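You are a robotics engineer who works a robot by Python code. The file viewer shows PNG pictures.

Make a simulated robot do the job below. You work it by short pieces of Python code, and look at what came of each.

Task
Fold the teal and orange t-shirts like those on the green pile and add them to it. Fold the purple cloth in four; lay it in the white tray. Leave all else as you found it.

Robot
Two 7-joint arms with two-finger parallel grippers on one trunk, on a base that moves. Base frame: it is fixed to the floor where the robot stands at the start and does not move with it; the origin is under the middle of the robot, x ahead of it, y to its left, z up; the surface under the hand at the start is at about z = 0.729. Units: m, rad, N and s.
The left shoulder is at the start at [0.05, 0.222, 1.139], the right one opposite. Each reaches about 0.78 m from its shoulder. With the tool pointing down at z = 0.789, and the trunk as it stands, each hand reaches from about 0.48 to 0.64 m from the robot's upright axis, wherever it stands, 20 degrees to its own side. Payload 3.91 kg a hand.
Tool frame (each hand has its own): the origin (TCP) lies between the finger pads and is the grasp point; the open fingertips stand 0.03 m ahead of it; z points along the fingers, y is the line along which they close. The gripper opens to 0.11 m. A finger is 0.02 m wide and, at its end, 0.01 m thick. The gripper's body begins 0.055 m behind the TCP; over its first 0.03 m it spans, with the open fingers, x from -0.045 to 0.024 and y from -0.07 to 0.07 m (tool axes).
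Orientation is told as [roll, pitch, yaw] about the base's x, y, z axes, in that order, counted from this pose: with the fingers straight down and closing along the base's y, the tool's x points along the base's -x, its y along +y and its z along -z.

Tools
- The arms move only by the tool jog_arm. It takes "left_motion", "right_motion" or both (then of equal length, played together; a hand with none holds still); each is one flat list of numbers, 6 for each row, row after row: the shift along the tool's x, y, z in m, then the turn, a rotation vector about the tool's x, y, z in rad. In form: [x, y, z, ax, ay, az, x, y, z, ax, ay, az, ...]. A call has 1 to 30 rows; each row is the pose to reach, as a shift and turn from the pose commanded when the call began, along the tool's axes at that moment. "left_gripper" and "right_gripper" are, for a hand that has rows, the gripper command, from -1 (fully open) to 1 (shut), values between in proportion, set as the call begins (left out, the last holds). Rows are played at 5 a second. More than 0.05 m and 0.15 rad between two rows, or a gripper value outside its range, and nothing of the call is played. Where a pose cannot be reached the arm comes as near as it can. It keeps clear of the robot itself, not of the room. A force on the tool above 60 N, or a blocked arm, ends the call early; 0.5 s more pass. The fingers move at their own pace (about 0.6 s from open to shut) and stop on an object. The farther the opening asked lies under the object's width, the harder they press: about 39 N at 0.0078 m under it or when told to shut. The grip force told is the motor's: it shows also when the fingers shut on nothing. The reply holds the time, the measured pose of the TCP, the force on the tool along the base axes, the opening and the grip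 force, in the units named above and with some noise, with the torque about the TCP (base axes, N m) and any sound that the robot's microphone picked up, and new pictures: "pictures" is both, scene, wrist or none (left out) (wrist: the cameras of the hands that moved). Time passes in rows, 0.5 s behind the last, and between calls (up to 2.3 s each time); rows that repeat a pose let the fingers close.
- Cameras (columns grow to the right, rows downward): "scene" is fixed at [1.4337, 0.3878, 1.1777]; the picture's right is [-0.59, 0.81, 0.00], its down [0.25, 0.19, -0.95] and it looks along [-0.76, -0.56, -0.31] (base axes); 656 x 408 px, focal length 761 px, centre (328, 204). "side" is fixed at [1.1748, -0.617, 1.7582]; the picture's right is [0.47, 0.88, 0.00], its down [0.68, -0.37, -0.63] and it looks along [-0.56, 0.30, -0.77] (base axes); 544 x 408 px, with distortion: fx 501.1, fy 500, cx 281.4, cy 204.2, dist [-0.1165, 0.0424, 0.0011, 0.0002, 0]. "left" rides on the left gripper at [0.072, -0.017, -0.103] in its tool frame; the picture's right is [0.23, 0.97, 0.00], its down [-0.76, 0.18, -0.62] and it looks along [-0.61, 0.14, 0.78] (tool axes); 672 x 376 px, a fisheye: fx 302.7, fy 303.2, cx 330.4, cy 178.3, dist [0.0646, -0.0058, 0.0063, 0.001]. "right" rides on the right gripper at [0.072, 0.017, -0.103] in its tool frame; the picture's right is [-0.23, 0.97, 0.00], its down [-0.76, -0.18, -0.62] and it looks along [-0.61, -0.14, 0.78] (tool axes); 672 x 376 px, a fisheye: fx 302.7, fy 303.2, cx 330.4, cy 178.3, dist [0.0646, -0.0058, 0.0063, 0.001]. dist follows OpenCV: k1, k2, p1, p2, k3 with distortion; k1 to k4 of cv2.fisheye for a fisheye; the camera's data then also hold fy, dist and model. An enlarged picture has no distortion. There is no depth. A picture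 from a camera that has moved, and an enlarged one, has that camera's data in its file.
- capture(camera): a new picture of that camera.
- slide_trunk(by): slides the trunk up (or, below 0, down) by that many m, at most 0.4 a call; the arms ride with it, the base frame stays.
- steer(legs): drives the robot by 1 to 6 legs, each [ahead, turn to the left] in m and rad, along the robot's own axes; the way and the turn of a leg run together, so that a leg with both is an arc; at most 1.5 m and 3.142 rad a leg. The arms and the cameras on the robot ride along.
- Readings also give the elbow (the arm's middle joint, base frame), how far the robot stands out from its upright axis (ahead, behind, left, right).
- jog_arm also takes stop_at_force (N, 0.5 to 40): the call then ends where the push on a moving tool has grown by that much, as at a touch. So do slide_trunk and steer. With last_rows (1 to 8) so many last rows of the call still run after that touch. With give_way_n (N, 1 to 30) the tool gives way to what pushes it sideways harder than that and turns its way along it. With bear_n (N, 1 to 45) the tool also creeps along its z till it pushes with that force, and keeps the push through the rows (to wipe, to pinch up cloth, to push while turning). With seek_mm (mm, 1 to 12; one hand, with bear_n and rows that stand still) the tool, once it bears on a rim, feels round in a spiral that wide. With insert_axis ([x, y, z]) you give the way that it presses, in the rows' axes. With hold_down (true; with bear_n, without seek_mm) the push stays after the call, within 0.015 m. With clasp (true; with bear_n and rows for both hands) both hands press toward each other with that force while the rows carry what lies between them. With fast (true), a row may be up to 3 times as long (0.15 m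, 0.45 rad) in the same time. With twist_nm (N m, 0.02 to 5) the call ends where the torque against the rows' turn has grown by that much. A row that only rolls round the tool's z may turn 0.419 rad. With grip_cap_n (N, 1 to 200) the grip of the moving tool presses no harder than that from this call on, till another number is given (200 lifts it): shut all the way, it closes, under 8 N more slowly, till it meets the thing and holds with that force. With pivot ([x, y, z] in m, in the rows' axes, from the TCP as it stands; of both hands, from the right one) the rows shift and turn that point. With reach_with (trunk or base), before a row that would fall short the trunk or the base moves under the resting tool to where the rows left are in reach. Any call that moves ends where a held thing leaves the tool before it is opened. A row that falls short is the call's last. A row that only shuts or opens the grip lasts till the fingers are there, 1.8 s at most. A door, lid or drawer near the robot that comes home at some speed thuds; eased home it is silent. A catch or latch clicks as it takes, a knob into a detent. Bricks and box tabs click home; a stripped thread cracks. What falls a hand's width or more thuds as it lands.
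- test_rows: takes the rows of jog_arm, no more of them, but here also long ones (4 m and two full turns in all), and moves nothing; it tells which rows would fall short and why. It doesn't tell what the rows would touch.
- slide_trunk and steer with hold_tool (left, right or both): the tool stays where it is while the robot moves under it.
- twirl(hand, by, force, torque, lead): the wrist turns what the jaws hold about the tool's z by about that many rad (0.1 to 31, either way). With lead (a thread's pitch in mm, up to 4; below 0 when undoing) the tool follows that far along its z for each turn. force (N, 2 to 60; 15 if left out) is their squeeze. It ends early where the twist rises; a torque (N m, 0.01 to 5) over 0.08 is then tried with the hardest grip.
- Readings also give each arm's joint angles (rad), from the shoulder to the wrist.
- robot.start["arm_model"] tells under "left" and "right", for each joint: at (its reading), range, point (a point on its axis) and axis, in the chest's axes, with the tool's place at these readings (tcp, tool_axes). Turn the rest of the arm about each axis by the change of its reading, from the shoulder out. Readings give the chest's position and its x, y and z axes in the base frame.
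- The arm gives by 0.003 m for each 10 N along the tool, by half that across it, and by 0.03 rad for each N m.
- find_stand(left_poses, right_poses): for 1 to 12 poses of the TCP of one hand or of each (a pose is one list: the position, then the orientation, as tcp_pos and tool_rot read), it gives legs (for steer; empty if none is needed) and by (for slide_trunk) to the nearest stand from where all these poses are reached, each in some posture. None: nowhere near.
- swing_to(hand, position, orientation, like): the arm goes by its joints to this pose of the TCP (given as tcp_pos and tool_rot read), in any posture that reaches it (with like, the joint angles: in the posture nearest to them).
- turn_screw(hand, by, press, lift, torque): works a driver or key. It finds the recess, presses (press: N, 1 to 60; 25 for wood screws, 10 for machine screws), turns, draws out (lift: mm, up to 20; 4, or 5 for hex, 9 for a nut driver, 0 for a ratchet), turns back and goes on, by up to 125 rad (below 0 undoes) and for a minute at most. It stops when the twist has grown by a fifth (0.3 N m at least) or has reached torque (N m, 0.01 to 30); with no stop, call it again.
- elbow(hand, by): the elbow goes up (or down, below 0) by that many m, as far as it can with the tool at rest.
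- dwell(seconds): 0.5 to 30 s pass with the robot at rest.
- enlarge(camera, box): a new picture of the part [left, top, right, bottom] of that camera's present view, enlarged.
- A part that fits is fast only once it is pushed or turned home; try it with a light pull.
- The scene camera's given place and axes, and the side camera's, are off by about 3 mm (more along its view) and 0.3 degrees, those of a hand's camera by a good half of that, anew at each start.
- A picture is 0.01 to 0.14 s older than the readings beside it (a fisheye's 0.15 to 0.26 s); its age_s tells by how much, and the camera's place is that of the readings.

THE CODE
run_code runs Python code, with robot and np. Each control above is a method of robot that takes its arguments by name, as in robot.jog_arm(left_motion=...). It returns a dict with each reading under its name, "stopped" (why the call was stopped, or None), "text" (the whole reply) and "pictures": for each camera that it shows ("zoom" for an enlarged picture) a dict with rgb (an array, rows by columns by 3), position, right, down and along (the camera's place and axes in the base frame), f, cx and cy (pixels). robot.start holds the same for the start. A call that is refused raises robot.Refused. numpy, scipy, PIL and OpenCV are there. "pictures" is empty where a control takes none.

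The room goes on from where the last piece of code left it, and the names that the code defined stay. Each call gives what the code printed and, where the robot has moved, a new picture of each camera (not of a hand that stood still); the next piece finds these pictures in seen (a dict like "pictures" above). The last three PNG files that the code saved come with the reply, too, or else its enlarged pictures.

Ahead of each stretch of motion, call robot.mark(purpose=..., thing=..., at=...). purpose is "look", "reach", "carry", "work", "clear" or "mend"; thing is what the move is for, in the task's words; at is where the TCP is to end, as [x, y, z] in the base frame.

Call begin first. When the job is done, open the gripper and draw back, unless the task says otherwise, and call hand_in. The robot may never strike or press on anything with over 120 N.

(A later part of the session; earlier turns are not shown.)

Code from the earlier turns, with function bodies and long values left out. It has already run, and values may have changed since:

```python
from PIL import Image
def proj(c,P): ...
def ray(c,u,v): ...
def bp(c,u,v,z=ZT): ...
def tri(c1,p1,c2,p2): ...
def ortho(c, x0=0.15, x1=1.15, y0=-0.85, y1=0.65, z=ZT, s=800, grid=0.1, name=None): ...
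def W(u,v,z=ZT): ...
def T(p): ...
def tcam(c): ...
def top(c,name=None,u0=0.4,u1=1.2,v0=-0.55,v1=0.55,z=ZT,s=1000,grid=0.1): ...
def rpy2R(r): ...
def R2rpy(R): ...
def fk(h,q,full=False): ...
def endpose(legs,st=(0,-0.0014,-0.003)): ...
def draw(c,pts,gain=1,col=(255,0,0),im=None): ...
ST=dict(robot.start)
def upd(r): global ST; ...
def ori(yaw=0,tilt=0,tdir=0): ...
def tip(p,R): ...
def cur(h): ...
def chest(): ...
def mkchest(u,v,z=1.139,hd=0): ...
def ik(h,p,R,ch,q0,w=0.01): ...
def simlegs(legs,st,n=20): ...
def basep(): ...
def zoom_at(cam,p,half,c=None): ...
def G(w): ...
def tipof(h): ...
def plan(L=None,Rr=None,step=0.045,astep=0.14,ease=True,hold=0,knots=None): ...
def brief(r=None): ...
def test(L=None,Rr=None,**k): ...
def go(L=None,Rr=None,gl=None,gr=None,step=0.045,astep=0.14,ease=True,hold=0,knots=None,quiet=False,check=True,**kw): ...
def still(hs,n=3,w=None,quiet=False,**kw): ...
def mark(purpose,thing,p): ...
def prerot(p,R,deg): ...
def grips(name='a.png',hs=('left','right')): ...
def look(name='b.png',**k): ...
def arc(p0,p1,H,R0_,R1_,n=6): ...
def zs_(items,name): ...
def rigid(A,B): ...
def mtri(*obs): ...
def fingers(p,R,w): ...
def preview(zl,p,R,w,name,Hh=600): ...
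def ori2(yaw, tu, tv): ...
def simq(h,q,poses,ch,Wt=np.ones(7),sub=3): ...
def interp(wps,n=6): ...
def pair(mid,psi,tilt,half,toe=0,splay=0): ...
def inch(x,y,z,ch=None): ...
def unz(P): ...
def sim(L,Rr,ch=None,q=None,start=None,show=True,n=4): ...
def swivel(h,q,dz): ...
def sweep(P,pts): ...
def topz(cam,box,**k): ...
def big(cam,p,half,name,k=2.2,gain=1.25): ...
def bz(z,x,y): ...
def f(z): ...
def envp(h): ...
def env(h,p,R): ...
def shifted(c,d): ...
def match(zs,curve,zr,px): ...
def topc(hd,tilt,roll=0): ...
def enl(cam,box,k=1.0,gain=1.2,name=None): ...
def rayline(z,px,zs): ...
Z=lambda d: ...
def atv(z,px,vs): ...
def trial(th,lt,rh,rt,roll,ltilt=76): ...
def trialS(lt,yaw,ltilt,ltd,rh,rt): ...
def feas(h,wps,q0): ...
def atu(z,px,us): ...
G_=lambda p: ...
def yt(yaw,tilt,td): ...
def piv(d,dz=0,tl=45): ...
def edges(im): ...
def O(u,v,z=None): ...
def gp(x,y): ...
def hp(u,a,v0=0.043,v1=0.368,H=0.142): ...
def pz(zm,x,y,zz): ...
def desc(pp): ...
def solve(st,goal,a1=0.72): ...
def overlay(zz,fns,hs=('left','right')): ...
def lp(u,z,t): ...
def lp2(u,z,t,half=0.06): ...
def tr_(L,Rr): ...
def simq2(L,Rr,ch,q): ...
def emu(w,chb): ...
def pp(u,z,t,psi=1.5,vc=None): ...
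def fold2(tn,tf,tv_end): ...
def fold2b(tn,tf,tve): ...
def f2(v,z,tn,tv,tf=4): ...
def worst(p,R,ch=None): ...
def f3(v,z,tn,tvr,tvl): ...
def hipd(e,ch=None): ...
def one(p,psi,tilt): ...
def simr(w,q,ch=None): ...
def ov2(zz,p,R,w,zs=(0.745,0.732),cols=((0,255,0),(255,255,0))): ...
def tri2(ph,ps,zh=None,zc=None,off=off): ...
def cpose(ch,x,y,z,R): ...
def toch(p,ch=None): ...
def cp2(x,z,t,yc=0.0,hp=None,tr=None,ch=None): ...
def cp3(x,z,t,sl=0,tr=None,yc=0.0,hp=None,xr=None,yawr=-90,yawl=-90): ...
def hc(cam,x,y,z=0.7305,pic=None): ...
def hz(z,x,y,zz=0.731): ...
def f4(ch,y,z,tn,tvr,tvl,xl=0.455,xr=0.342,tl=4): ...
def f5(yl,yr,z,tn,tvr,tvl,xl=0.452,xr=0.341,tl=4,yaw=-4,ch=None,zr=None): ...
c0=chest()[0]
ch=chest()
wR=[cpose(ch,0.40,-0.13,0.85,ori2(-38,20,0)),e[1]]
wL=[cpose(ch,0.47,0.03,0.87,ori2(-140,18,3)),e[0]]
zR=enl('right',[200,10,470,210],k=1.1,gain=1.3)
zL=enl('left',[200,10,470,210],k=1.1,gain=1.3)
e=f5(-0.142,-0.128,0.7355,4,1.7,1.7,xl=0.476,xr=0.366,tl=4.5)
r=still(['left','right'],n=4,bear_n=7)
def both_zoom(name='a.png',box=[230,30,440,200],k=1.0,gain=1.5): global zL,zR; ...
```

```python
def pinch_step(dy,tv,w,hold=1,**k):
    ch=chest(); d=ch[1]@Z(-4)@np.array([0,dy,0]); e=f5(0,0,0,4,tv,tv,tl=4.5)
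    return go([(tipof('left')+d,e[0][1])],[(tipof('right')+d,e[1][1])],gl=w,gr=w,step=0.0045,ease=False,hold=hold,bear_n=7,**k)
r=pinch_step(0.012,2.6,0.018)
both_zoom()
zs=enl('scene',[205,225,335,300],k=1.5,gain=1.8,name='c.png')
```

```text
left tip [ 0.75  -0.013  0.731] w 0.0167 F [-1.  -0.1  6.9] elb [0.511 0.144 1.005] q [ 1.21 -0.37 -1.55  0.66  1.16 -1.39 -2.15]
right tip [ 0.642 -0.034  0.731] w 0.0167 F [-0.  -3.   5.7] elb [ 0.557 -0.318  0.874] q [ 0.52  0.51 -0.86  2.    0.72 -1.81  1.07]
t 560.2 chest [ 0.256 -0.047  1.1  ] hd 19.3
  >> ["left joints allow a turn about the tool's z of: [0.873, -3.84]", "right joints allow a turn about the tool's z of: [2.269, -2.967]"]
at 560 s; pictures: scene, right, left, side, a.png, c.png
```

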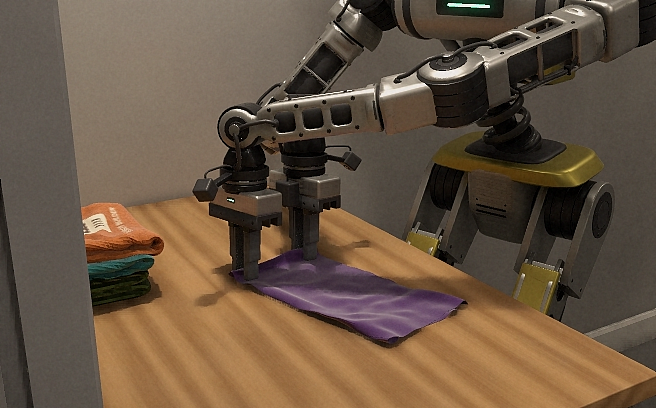

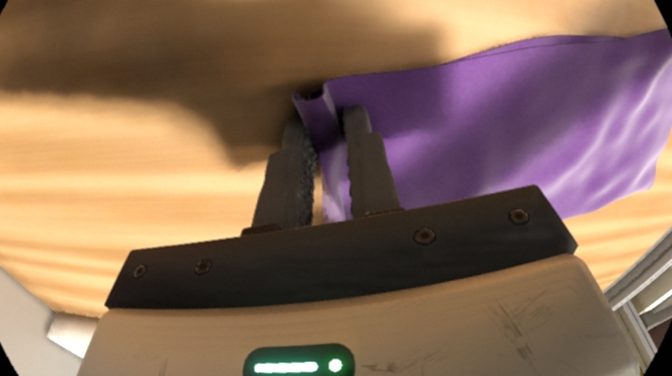

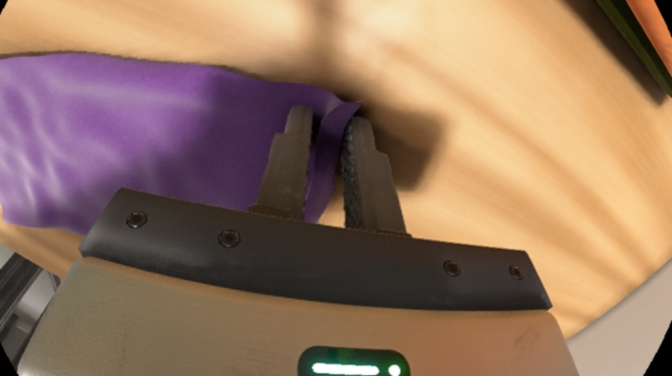

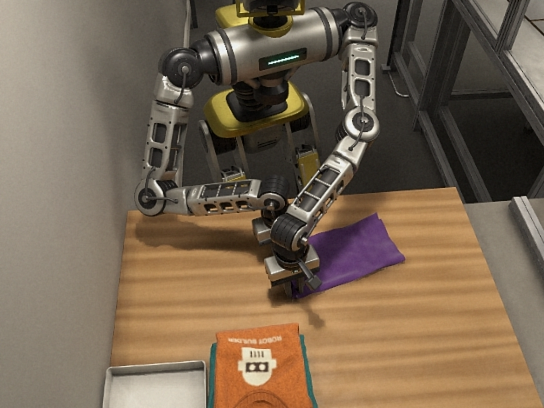

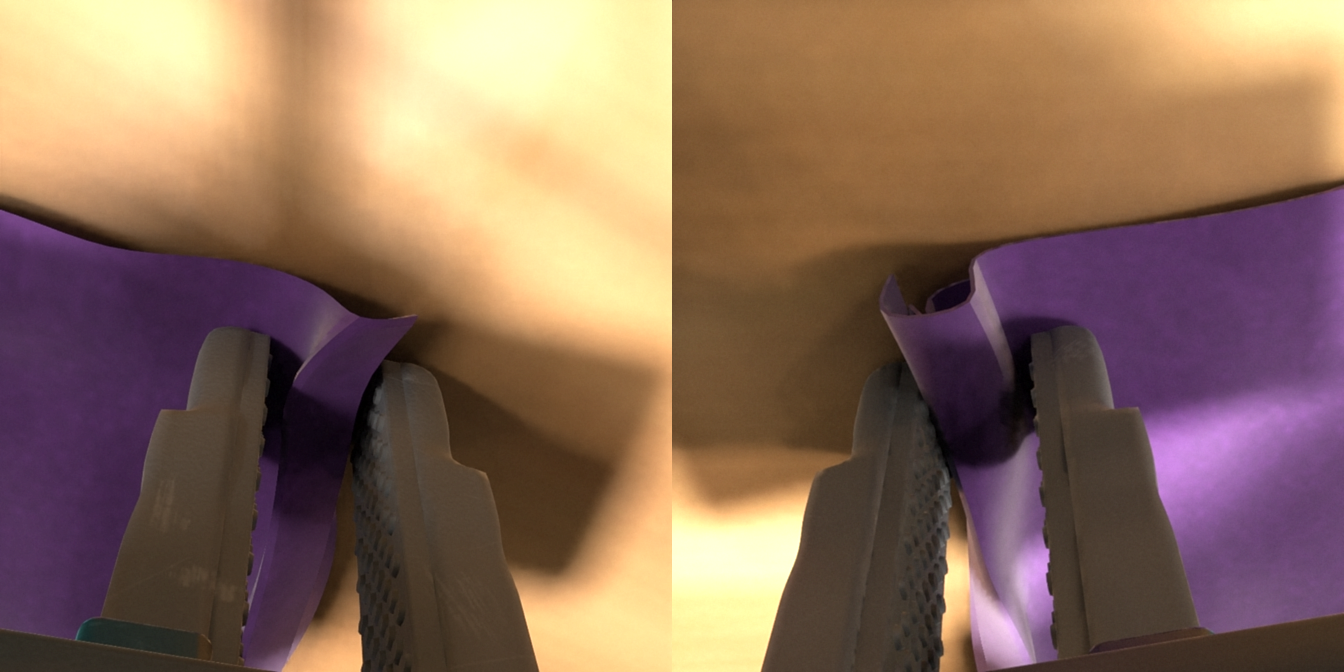

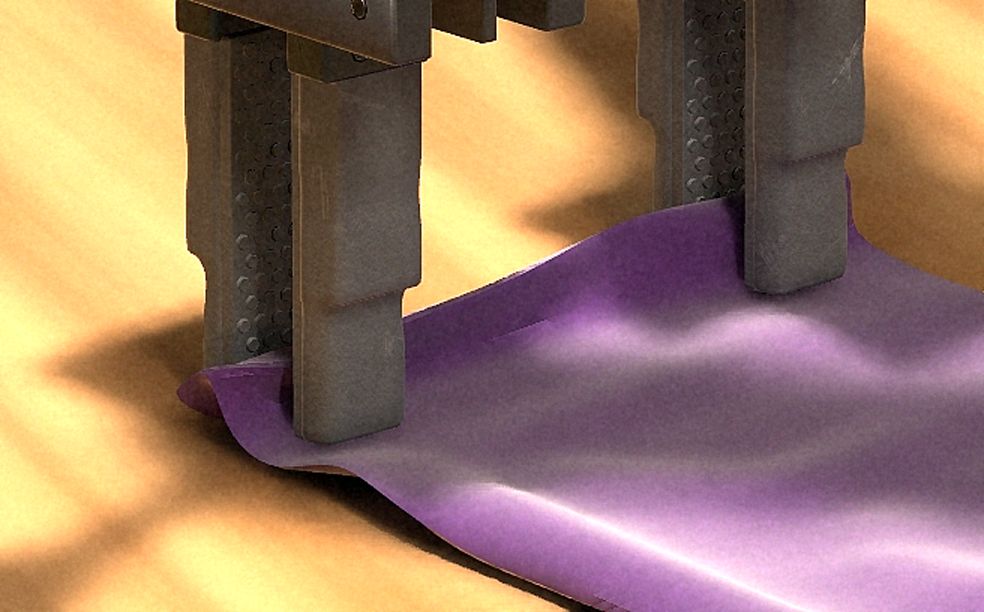

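```python
r=pinch_step(0.004,3.5,0.0,hold=2,grip_cap_n=35)
print(toch(tipof('left')),toch(tipof('right')))
both_zoom('b.png',box=[260,60,410,180])
if min(ST['left_width'],ST['right_width'])>0.0012:
    mark('work','purple cloth',inch(0.43,0.12,0.743))
    ee=[f5(-0.121,-0.108,0.755,9,0,0,xl=0.476,xr=0.366,tl=6),f5(-0.104,-0.091,0.785,15,0,0,xl=0.477,xr=0.367,tl=9)]
    simr([x[1] for x in ee],ST['right_joint angles'])
    r=go([x[0] for x in ee],[x[1] for x in ee],step=0.02)
    both_zoom()
    zs=enl('scene',[200,190,420,330],k=1.5,gain=1.8,name='c.png')
```

```text
left tip [ 0.748 -0.009  0.731] w 0.0025 F [-3.4  0.9  7.5] elb [0.511 0.147 1.005] q [ 1.21 -0.36 -1.56  0.68  1.15 -1.41 -2.13]
right tip [ 0.642 -0.031  0.732] w 0.0025 F [ 2.3 -2.1  4.8] elb [ 0.556 -0.316  0.873] q [ 0.52  0.51 -0.87  2.    0.71 -1.8   1.08]
t 561.3 chest [ 0.256 -0.047  1.1  ] hd 19.3
  >> ["left joints allow a turn about the tool's z of: [0.873, -4.014]", "right joints allow a turn about the tool's z of: [2.269, -2.967]"]
[ 0.477 -0.127  0.731] [ 0.369 -0.112  0.732]
[ 0.637 -0.028  0.755] q [ 0.55  0.48 -0.91  2.08  0.63 -1.9   1.15] elb [ 0.562 -0.306  0.876] hip 0.401 worst -0.325 err 0.000
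[ 0.632 -0.011  0.785] q [ 0.6   0.43 -0.95  2.16  0.56 -1.97  1.21] elb [ 0.569 -0.289  0.877] hip 0.396 worst -0.308 err 0.000
left tip [0.74  0.013 0.782] w 0.0025 F [-3.7  3.   0.6] elb [0.515 0.218 1.018] q [ 1.28 -0.13 -1.52  1.11  1.13 -1.47 -1.96]
right tip [ 0.633 -0.01   0.782] w 0.0025 F [ 2.6 -0.5 -1.5] elb [ 0.588 -0.296  0.896] q [ 0.68  0.48 -1.05  2.15  0.64 -1.91  1.3 ]
t 562.5 chest [ 0.257 -0.047  1.101] hd 19.3
  >> ["left joints allow a turn about the tool's z of: [1.047, -5.061]", "right joints allow a turn about the tool's z of: [1.745, -2.967]"]
at 563 s; pictures: scene, right, left, side, b.png, a.png, c.png
```

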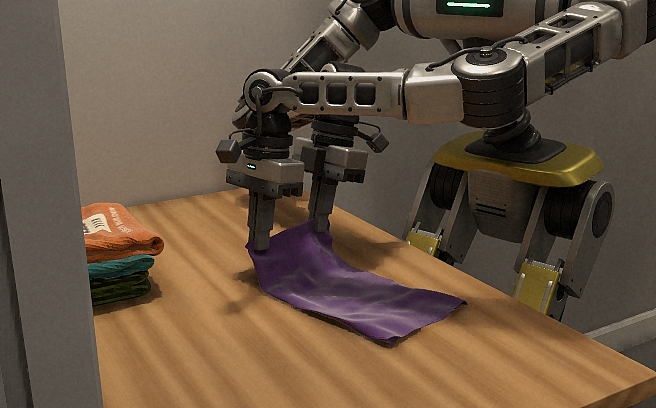

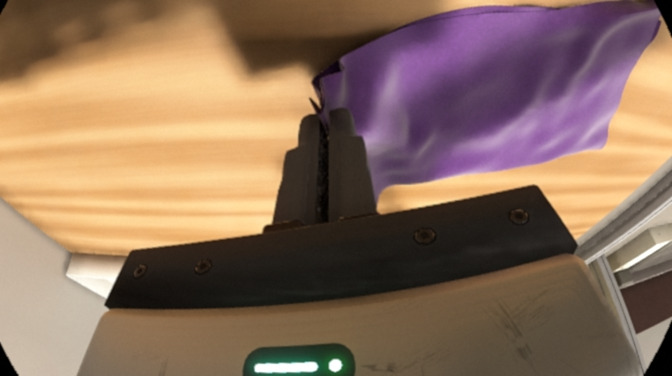

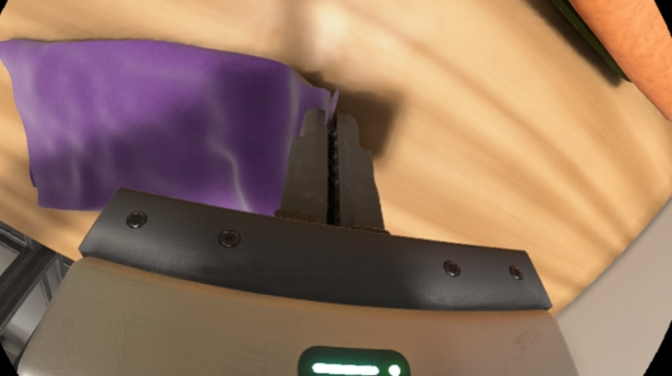

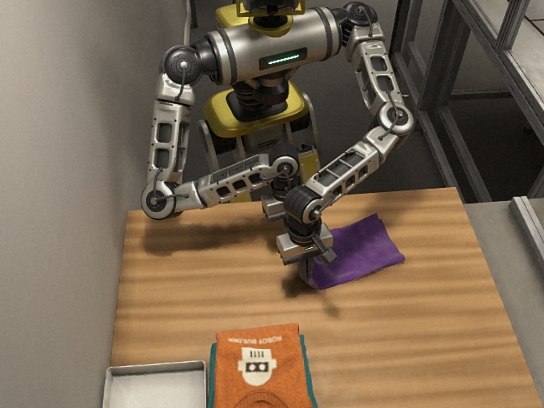

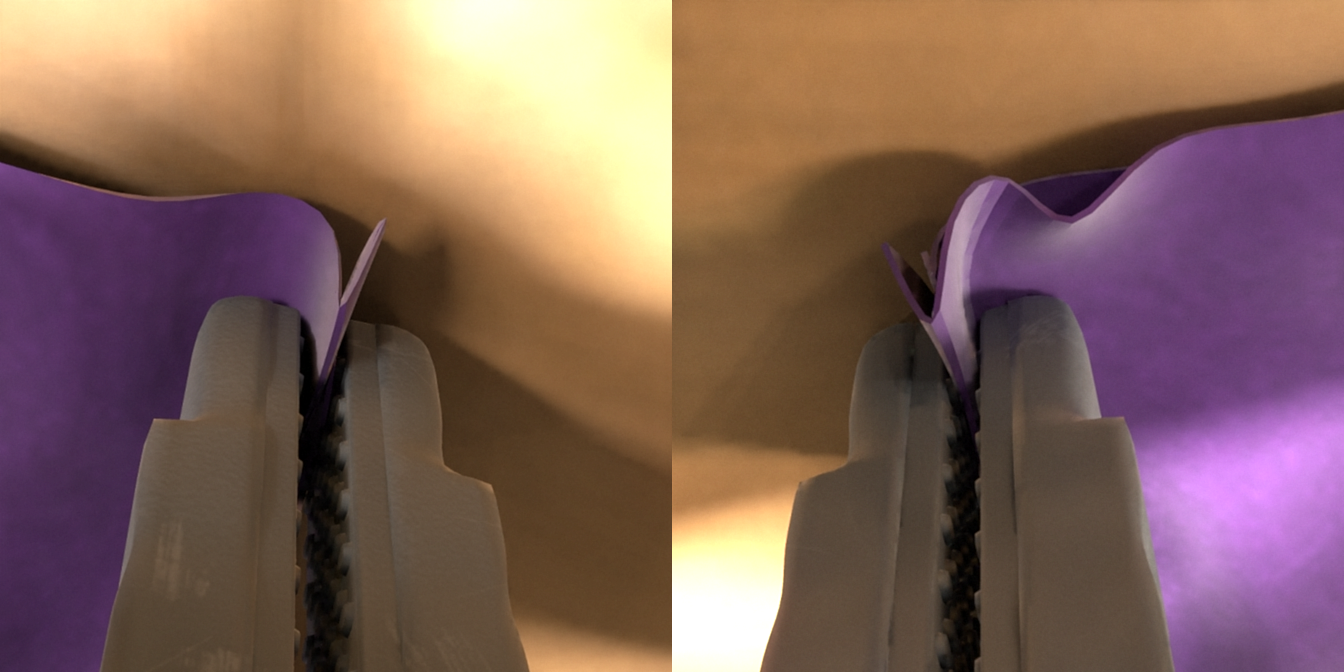

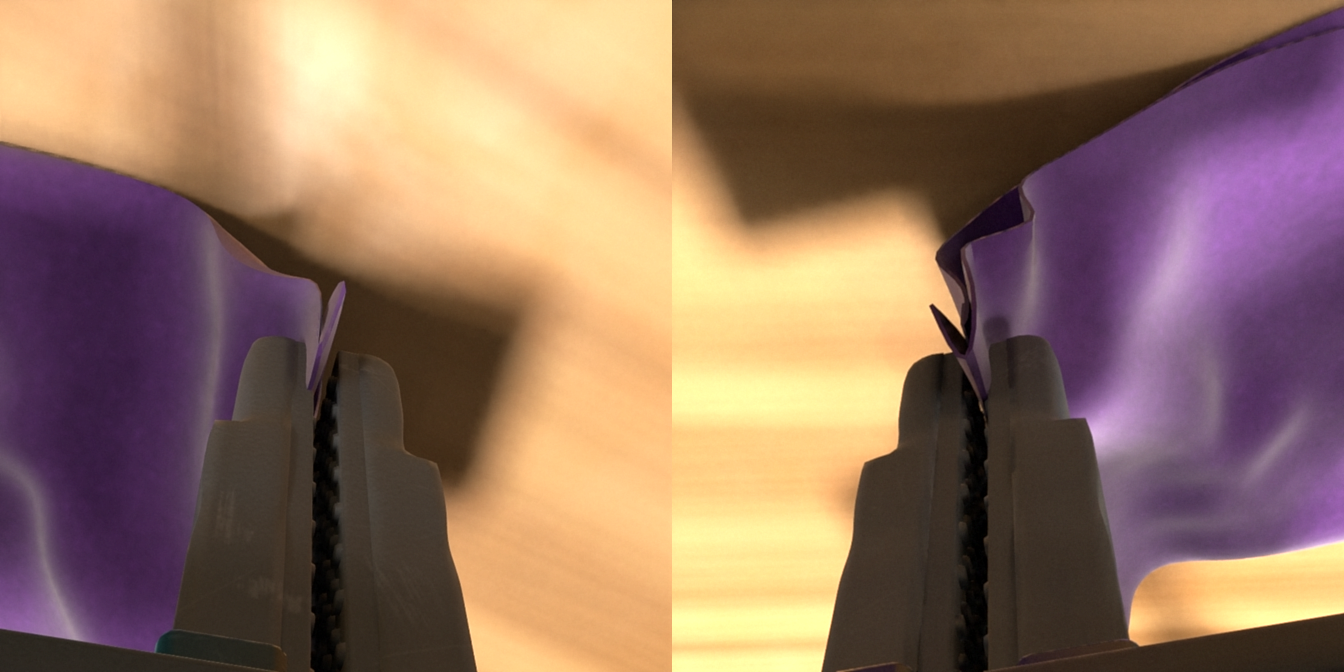

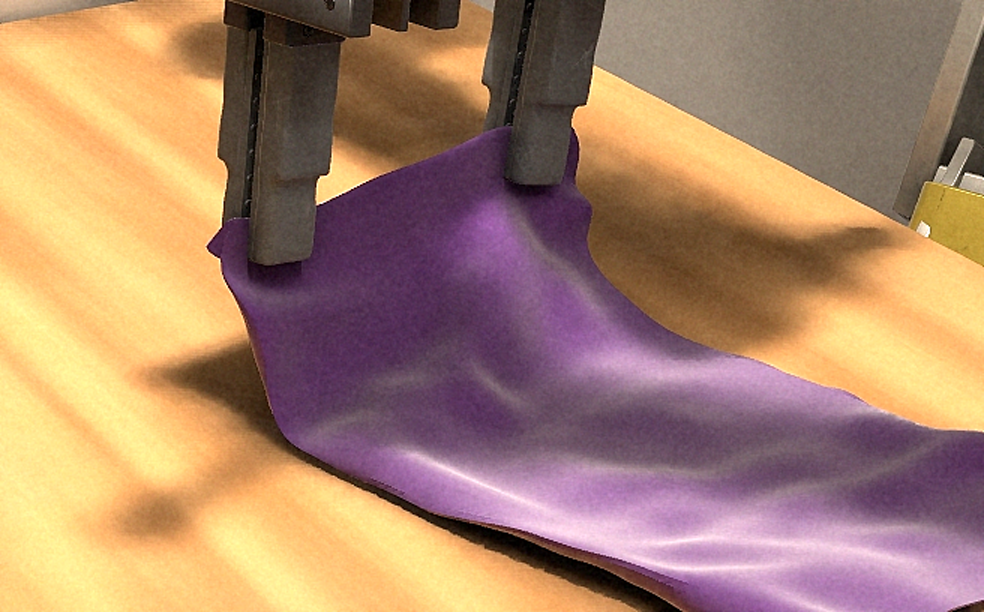

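```python
FP=[(-0.065,-0.052,0.815,22,-1,-2,13,0.002),(-0.005,0.008,0.833,25,-3,-6,15,0.005),(0.055,0.068,0.813,24,-7,-12,12,0.008),(0.092,0.105,0.775,19,-11,-18,8,0.010)]
ee=[f5(yl,yr,z,tn,tvr,tvl,xl=0.476+dx,xr=0.368+dx,tl=tl) for yl,yr,z,tn,tvr,tvl,tl,dx in FP]
q=simr([x[1] for x in ee],ST['right_joint angles']); sim([x[0] for x in ee],None)
e=f5(0.112,0.125,0.744,15,-15,-22,xl=0.486,xr=0.378,tl=6); simr([e[1]],q)
test([x[0] for x in ee+[e]],[x[1] for x in ee+[e]])
r=go([x[0] for x in ee],[x[1] for x in ee],step=0.025)
both_zoom(box=[200,0,500,220])
zs=enl('scene',[290,200,510,370],k=1.5,gain=1.8,name='c.png')
zp=enl('side',[300,180,430,300],k=1.5,gain=1.3,name='b.png')
```

```text
[0.623 0.027 0.815] q [ 0.81  0.36 -1.17  2.17  0.57 -1.99  1.43] elb [ 0.607 -0.251  0.911] hip 0.406 worst -0.258 err 0.000
[0.606 0.084 0.833] q [ 1.02  0.16 -1.35  2.02  0.65 -2.    1.61] elb [ 0.628 -0.182  0.949] hip 0.395 worst -0.183 err 0.000
[0.589 0.142 0.813] q [ 1.03 -0.07 -1.42  1.73  0.63 -1.98  1.6 ] elb [ 0.606 -0.118  0.952] hip 0.356 worst -0.119 err 0.000
[0.579 0.178 0.775] q [ 1.01 -0.22 -1.45  1.43  0.65 -1.91  1.53] elb [ 0.579 -0.079  0.95 ] hip 0.324 worst -0.081 err 0.000
left elbow v 0.232..0.409 zmin 1.000 err 0.0000 0.000 end q [ 1.14  0.64 -1.36  1.63  1.32 -1.2  -2.25] elb [0.392 0.409 1.   ]
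[0.572 0.196 0.744] q [ 0.99 -0.35 -1.48  1.15  0.67 -1.84  1.46] elb [ 0.553 -0.05   0.952] hip 0.296 worst -0.052 err 0.000
{'left': 8, 'right': 8} every row is in reach
left tip [0.685 0.202 0.776] w 0.0025 F [-6.5  0.8  0.1] elb [0.393 0.409 1.   ] q [ 1.14  0.64 -1.36  1.63  1.32 -1.21 -2.26]
right tip [0.579 0.176 0.775] w 0.0025 F [ 2.4 -0.1 -2.1] elb [ 0.603 -0.072  1.002] q [ 1.23 -0.22 -1.66  1.43  0.93 -1.75  1.69]
t 565.2 chest [ 0.257 -0.047  1.101] hd 19.3
  >> ["left joints allow a turn about the tool's z of: [0.698, -5.585]", "right joints allow a turn about the tool's z of: [1.571, -4.712]"]
at 565 s; pictures: scene, right, left, side, a.png, c.png, b.png
```

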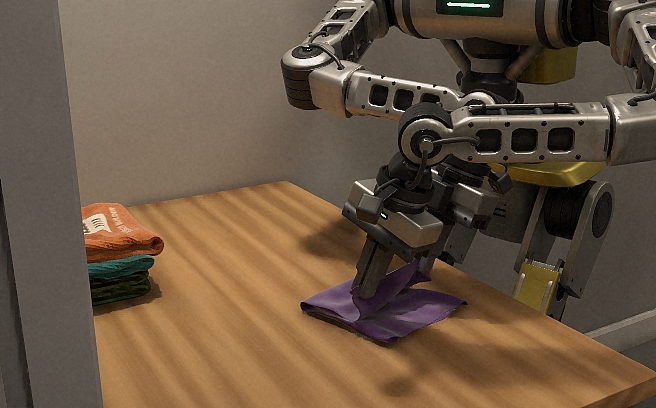

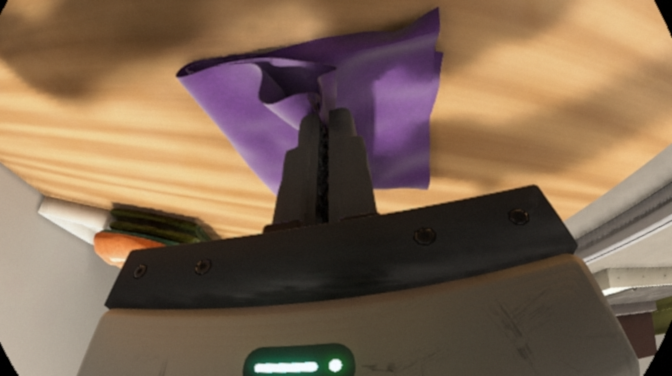

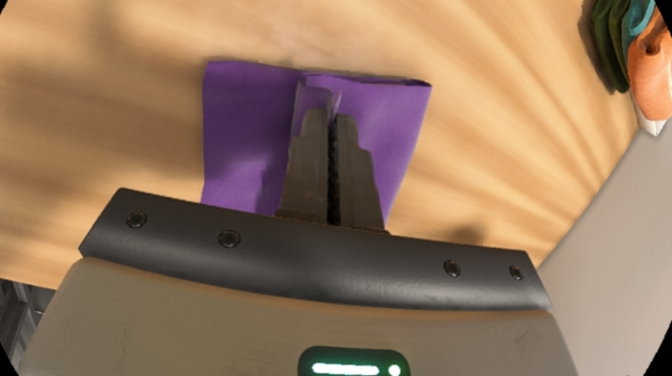

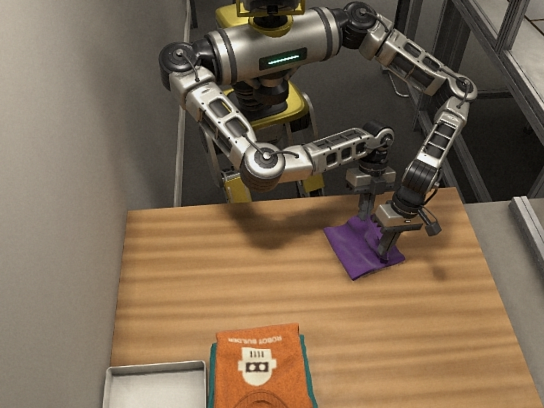

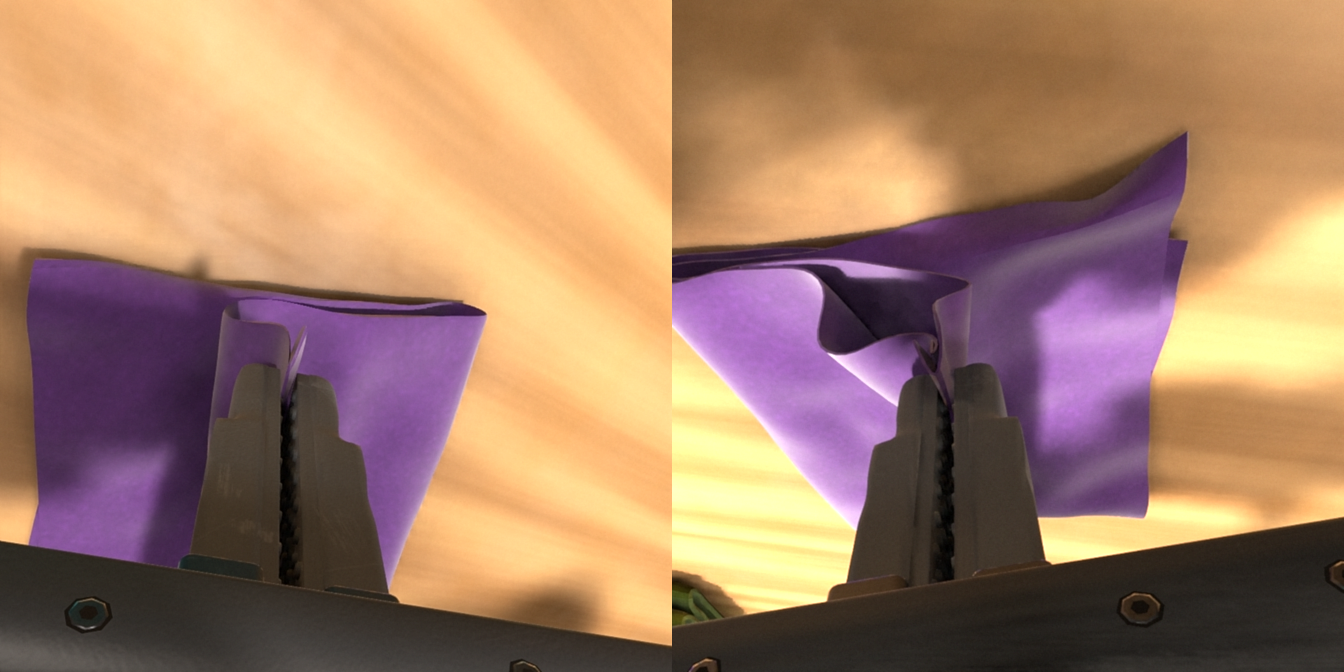

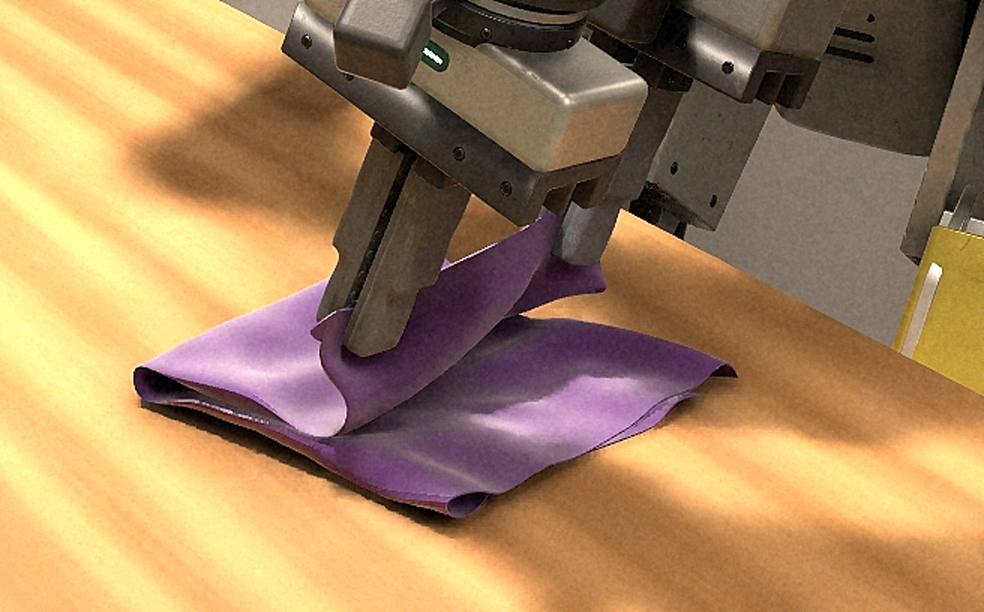

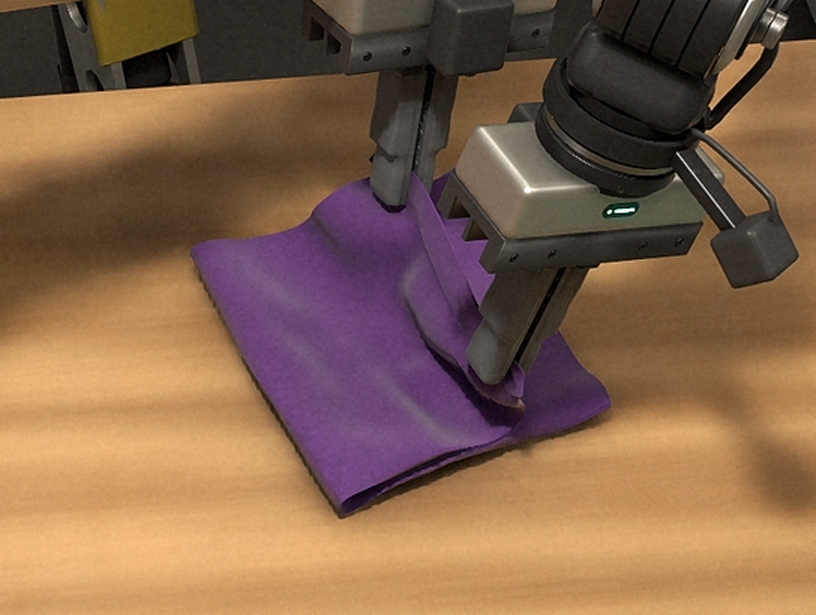

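```python
print('fold far',hc('left',430,85,0.737),'fold near',hc('right',178,75,0.736))
print('end far',hc('left',207,62,0.735),'end mid',hc('left',203,200),hc('right',432,122),'end near top',hc('right',440,8),'bot',hc('right',443,53))
print('near edge',hc('right',380,32,0.733),hc('right',280,52,0.733),'far edge',hc('left',290,69,0.734),hc('left',380,77,0.734))
print(toch(tipof('left')),toch(tipof('right')))
```

```text
fold far [0.505 0.006 0.737] fold near [0.352 0.002 0.736]
end far [0.508 0.154 0.735] end mid [0.412 0.16  0.73 ] [0.433 0.157 0.73 ] end near top [0.347 0.165 0.73 ] bot [0.375 0.165 0.73 ]
near edge [0.355 0.133 0.733] [0.357 0.076 0.733] far edge [0.505 0.106 0.734] [0.505 0.046 0.734]
[0.486 0.093 0.776] [0.378 0.104 0.775]
at 565 s; pictures: none, as the robot has not moved
```

```python
e=f5(0.110,0.121,0.745,13,-15,-24,xl=0.484,xr=0.377,tl=5); simr([e[1]],ST['right_joint angles'])
r=go([e[0]],[e[1]],step=0.015)
both_zoom(box=[200,0,500,220])
zs=enl('scene',[290,230,490,370],k=1.5,gain=1.8,name='c.png')
zp=enl('side',[300,180,430,300],k=1.5,gain=1.3,name='b.png')
```

```text
[0.573 0.192 0.745] q [ 1.17 -0.34 -1.67  1.15  0.99 -1.72  1.57] elb [ 0.576 -0.046  0.992] hip 0.319 worst -0.054 err 0.000
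left tip [0.678 0.218 0.744] w 0.0025 F [-5.4  1.7 -0.1] elb [0.373 0.414 0.983] q [ 1.04  0.69 -1.32  1.53  1.44 -1.12 -2.45]
right tip [0.571 0.193 0.745] w 0.0025 F [ 2.  -0.6 -1. ] elb [ 0.575 -0.046  0.991] q [ 1.17 -0.34 -1.66  1.15  0.99 -1.72  1.56]
t 566.5 chest [ 0.257 -0.047  1.101] hd 19.3
  >> ["left joints allow a turn about the tool's z of: [0.524, -5.76]", "right joints allow a turn about the tool's z of: [1.571, -3.316]"]
at 566 s; pictures: scene, right, left, side, a.png, c.png, b.png
```

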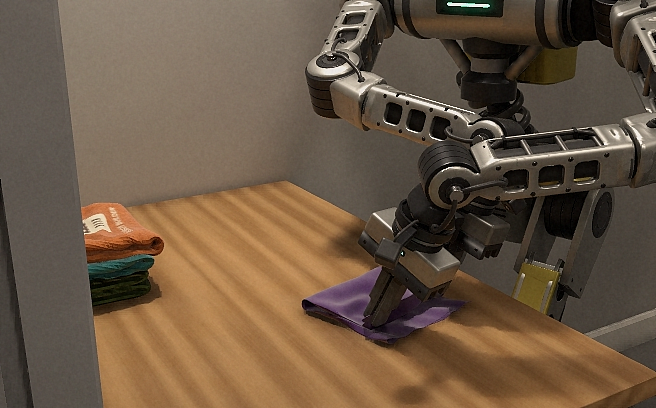

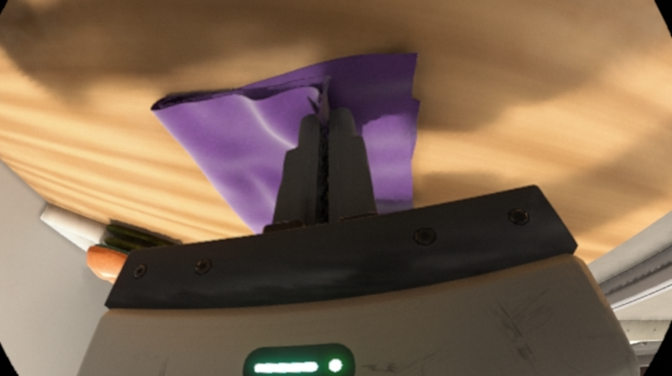

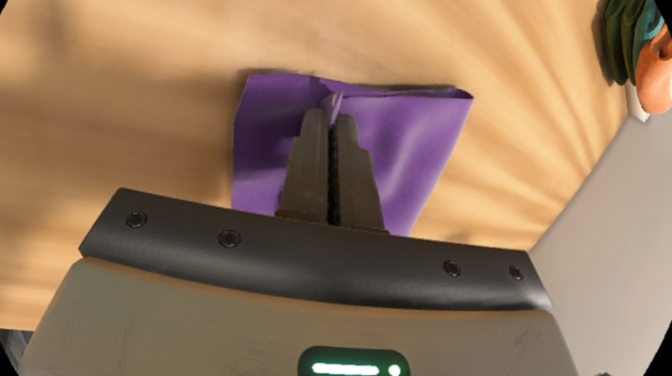

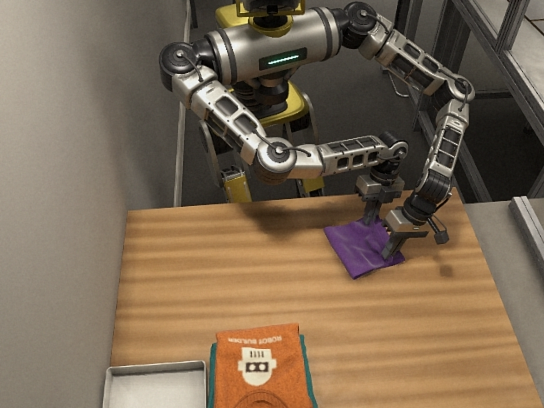

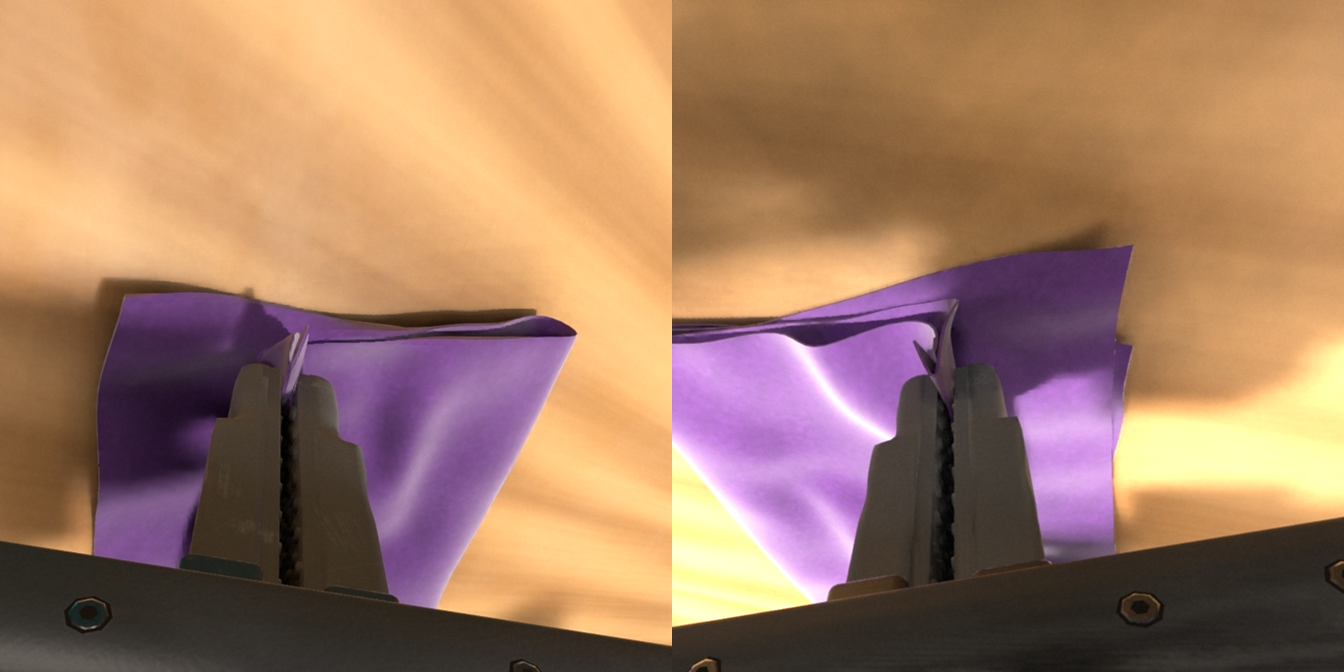

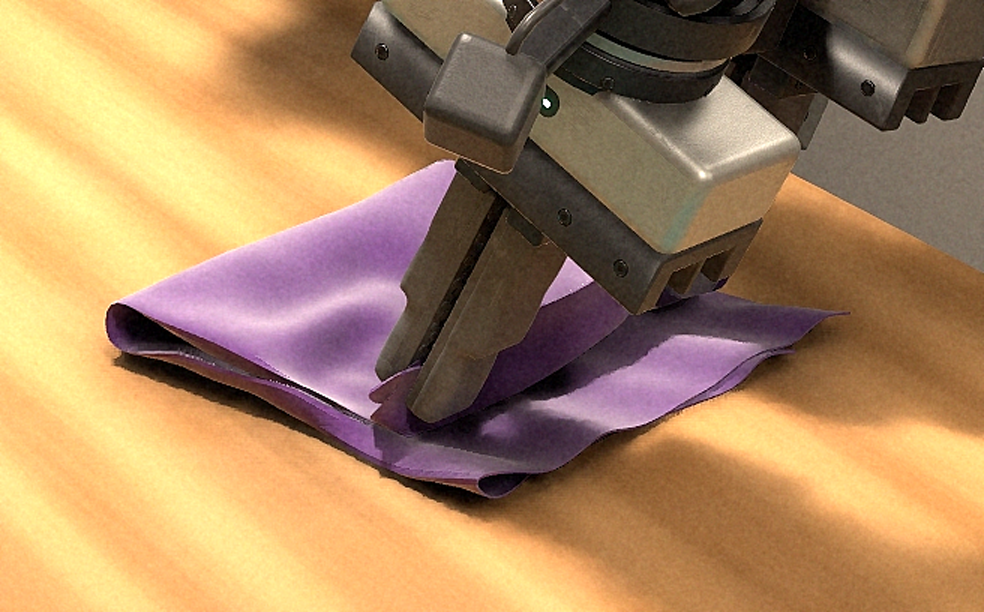

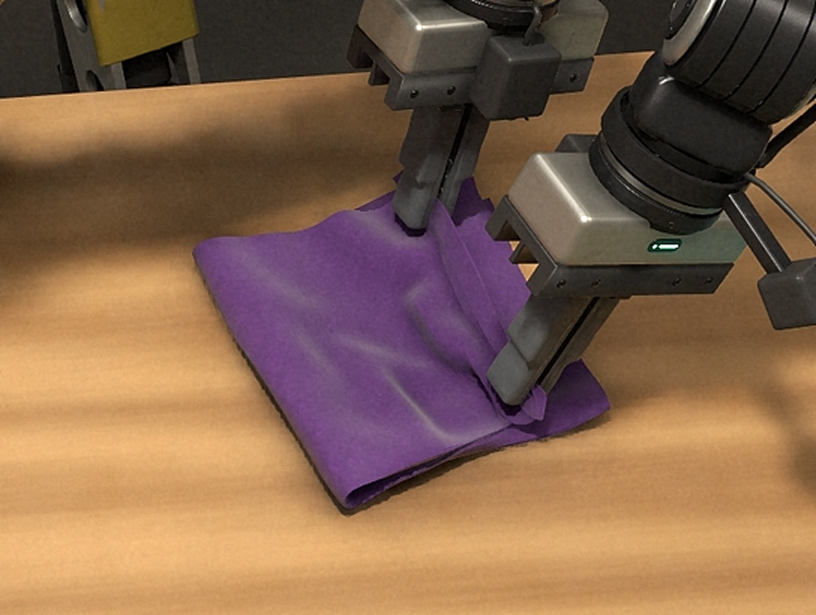

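```python
mark('clear','purple cloth',inch(0.43,0.14,0.785))
ee=[f5(0.120,0.130,0.755,14,-12,-20,xl=0.485,xr=0.376,tl=5),f5(0.142,0.148,0.785,16,-2,-10,xl=0.488,xr=0.374,tl=6)]
simr([x[1] for x in ee],ST['right_joint angles']); test([x[0] for x in ee],[x[1] for x in ee])
r=go([x[0] for x in ee],[x[1] for x in ee],gl=0.026,gr=0.026,step=0.012)
both_zoom(box=[200,0,500,220])
zs=enl('scene',[290,230,490,370],k=1.5,gain=1.8,name='c.png')
zp=enl('side',[300,180,430,300],k=1.5,gain=1.3,name='b.png')
```

```text
[0.569 0.2   0.755] q [ 1.18 -0.32 -1.65  1.21  0.97 -1.71  1.6 ] elb [ 0.58  -0.048  0.994] hip 0.323 worst -0.056 err 0.000
[0.561 0.217 0.785] q [ 1.21 -0.25 -1.58  1.39  0.93 -1.66  1.69] elb [ 0.596 -0.064  0.999] hip 0.340 worst -0.069 err 0.000
{'left': 3, 'right': 3} every row is in reach
left tip [0.671 0.249 0.786] w 0.0254 F [-0.9  1.2 -1.4] elb [0.386 0.419 1.015] q [ 1.19  0.69 -1.37  1.63  1.31 -1.34 -2.3 ]
right tip [0.56  0.216 0.786] w 0.0257 F [-1.  -0.8 -1.1] elb [ 0.597 -0.065  1.001] q [ 1.22 -0.25 -1.59  1.39  0.95 -1.65  1.7 ]
t 568.0 chest [ 0.257 -0.047  1.1  ] hd 19.3
  >> ["left joints allow a turn about the tool's z of: [0.698, -5.585]", "right joints allow a turn about the tool's z of: [1.571, -4.712]"]
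at 568 s; pictures: scene, right, left, side, a.png, c.png, b.png
```

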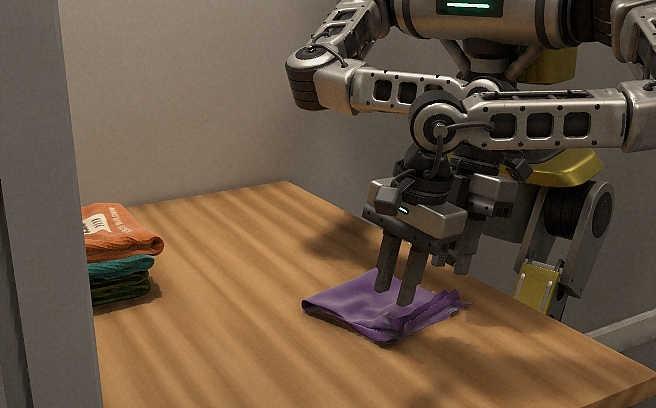

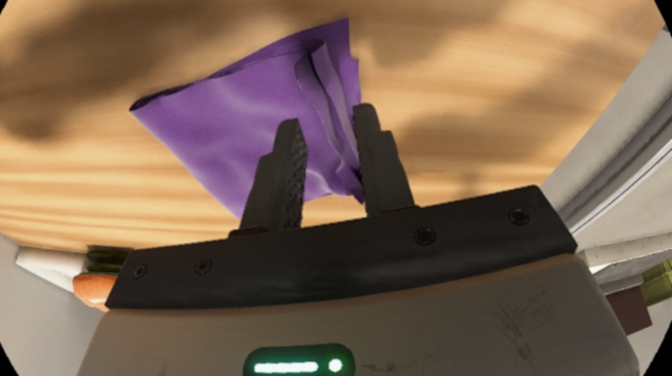

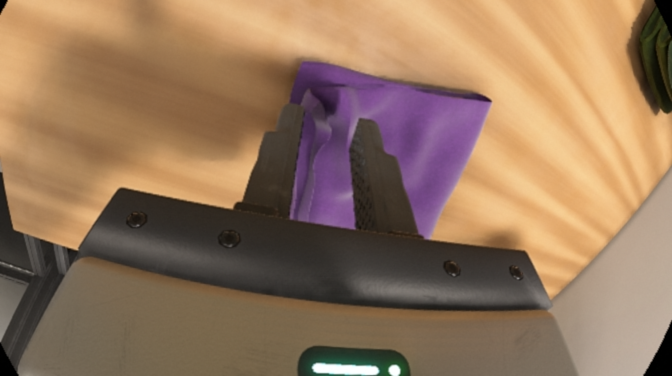

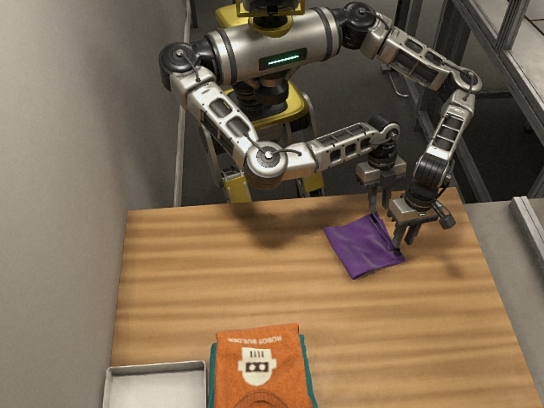

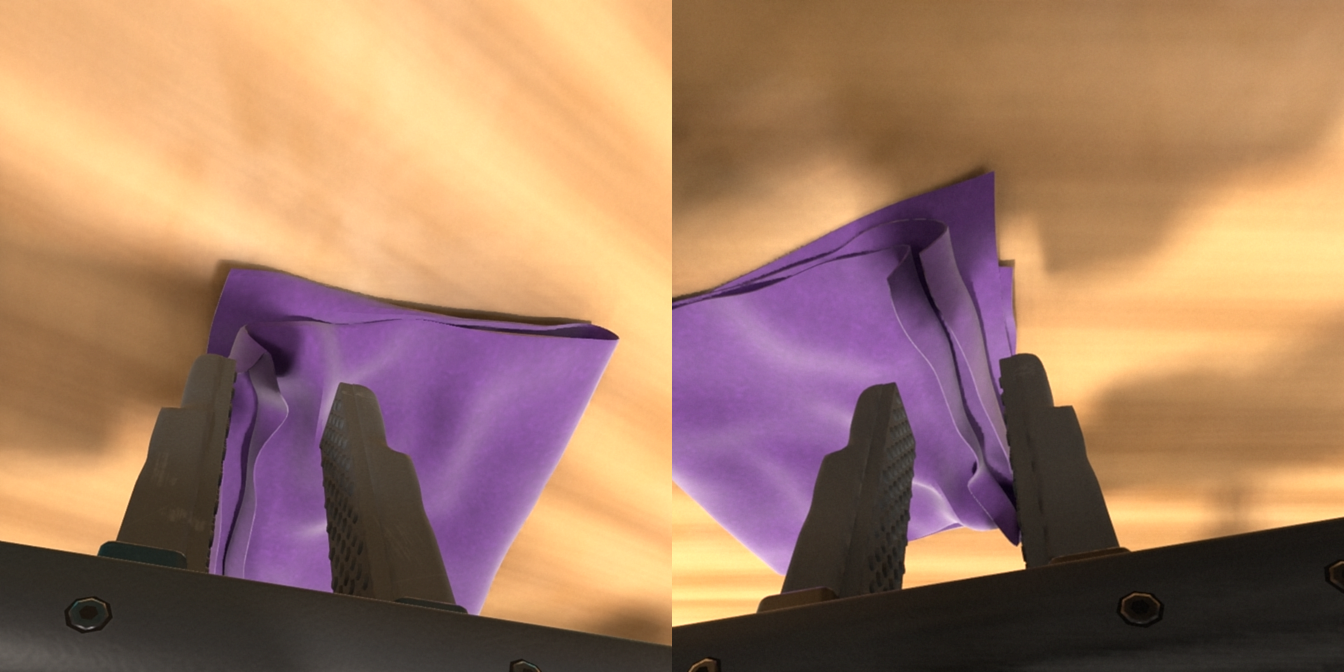

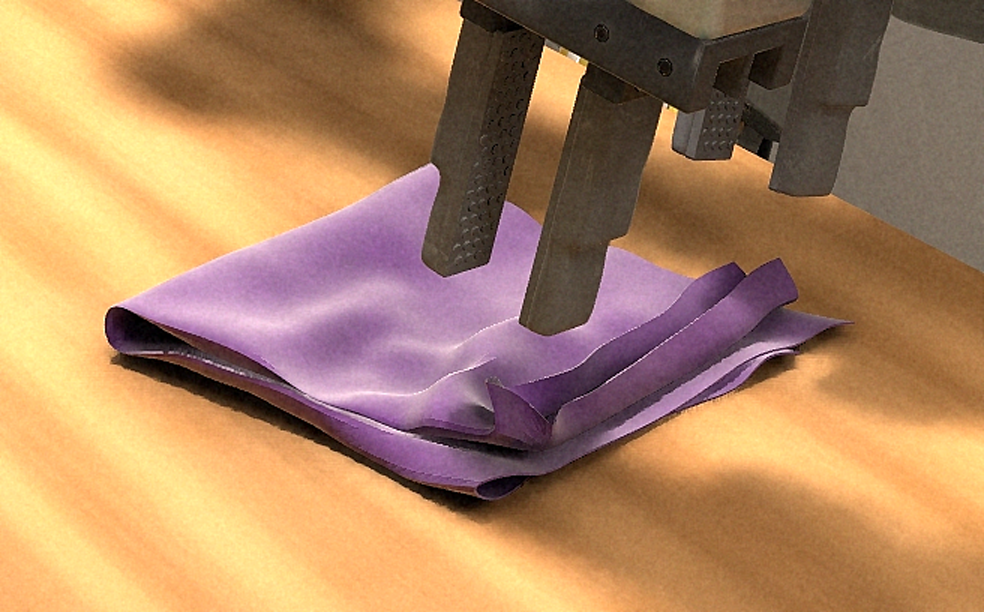

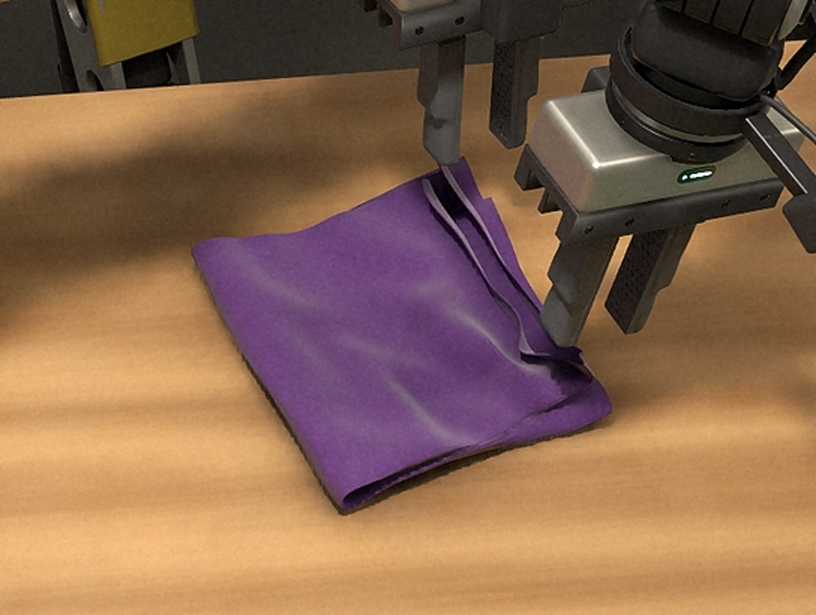

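```python
mark('work','purple cloth',inch(0.43,0.12,0.733))
ee=[f5(0.10,0.106,0.778,10,1,0,xl=0.483,xr=0.374,tl=5),f5(0.083,0.090,0.755,6,2,2,xl=0.480,xr=0.372,tl=4),f5(0.083,0.090,0.737,4,2,2,xl=0.480,xr=0.372,tl=3)]
simr([x[1] for x in ee],ST['right_joint angles'])
r=go([x[0] for x in ee],[x[1] for x in ee],gl=0.0,gr=0.0,step=0.02,quiet=True)
r=still(['left','right'],n=3,bear_n=5)
both_zoom(box=[200,0,500,220])
zs=enl('scene',[290,230,490,370],k=1.5,gain=1.8,name='c.png')
```

```text
[0.575 0.177 0.778] q [ 1.19 -0.06 -1.54  1.55  1.01 -1.61  1.66] elb [ 0.624 -0.113  0.99 ] hip 0.373 worst -0.115 err 0.000
[0.578 0.161 0.755] q [ 1.14  0.   -1.54  1.55  1.03 -1.56  1.61] elb [ 0.627 -0.132  0.976] hip 0.380 worst -0.135 err 0.000
[0.578 0.161 0.737] q [ 1.11  0.   -1.55  1.5   1.04 -1.52  1.57] elb [ 0.623 -0.133  0.969] hip 0.376 worst -0.136 err 0.000
left tip [0.682 0.19  0.732] w 0.0 F [-0.3  1.4  3.3] elb [0.449 0.355 0.998] q [ 1.2   0.39 -1.52  1.43  1.18 -1.43 -2.14]
right tip [0.578 0.162 0.733] w 0.0 F [-1.1 -2.2  7.5] elb [ 0.62  -0.132  0.964] q [ 1.09 -0.   -1.54  1.48  1.02 -1.52  1.56]
t 570.5 chest [ 0.257 -0.047  1.101] hd 19.3
  >> ["left joints allow a turn about the tool's z of: [0.873, -4.712]", "right joints allow a turn about the tool's z of: [1.92, -2.967]"]
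at 571 s; pictures: scene, right, left, side, a.png, c.png
```

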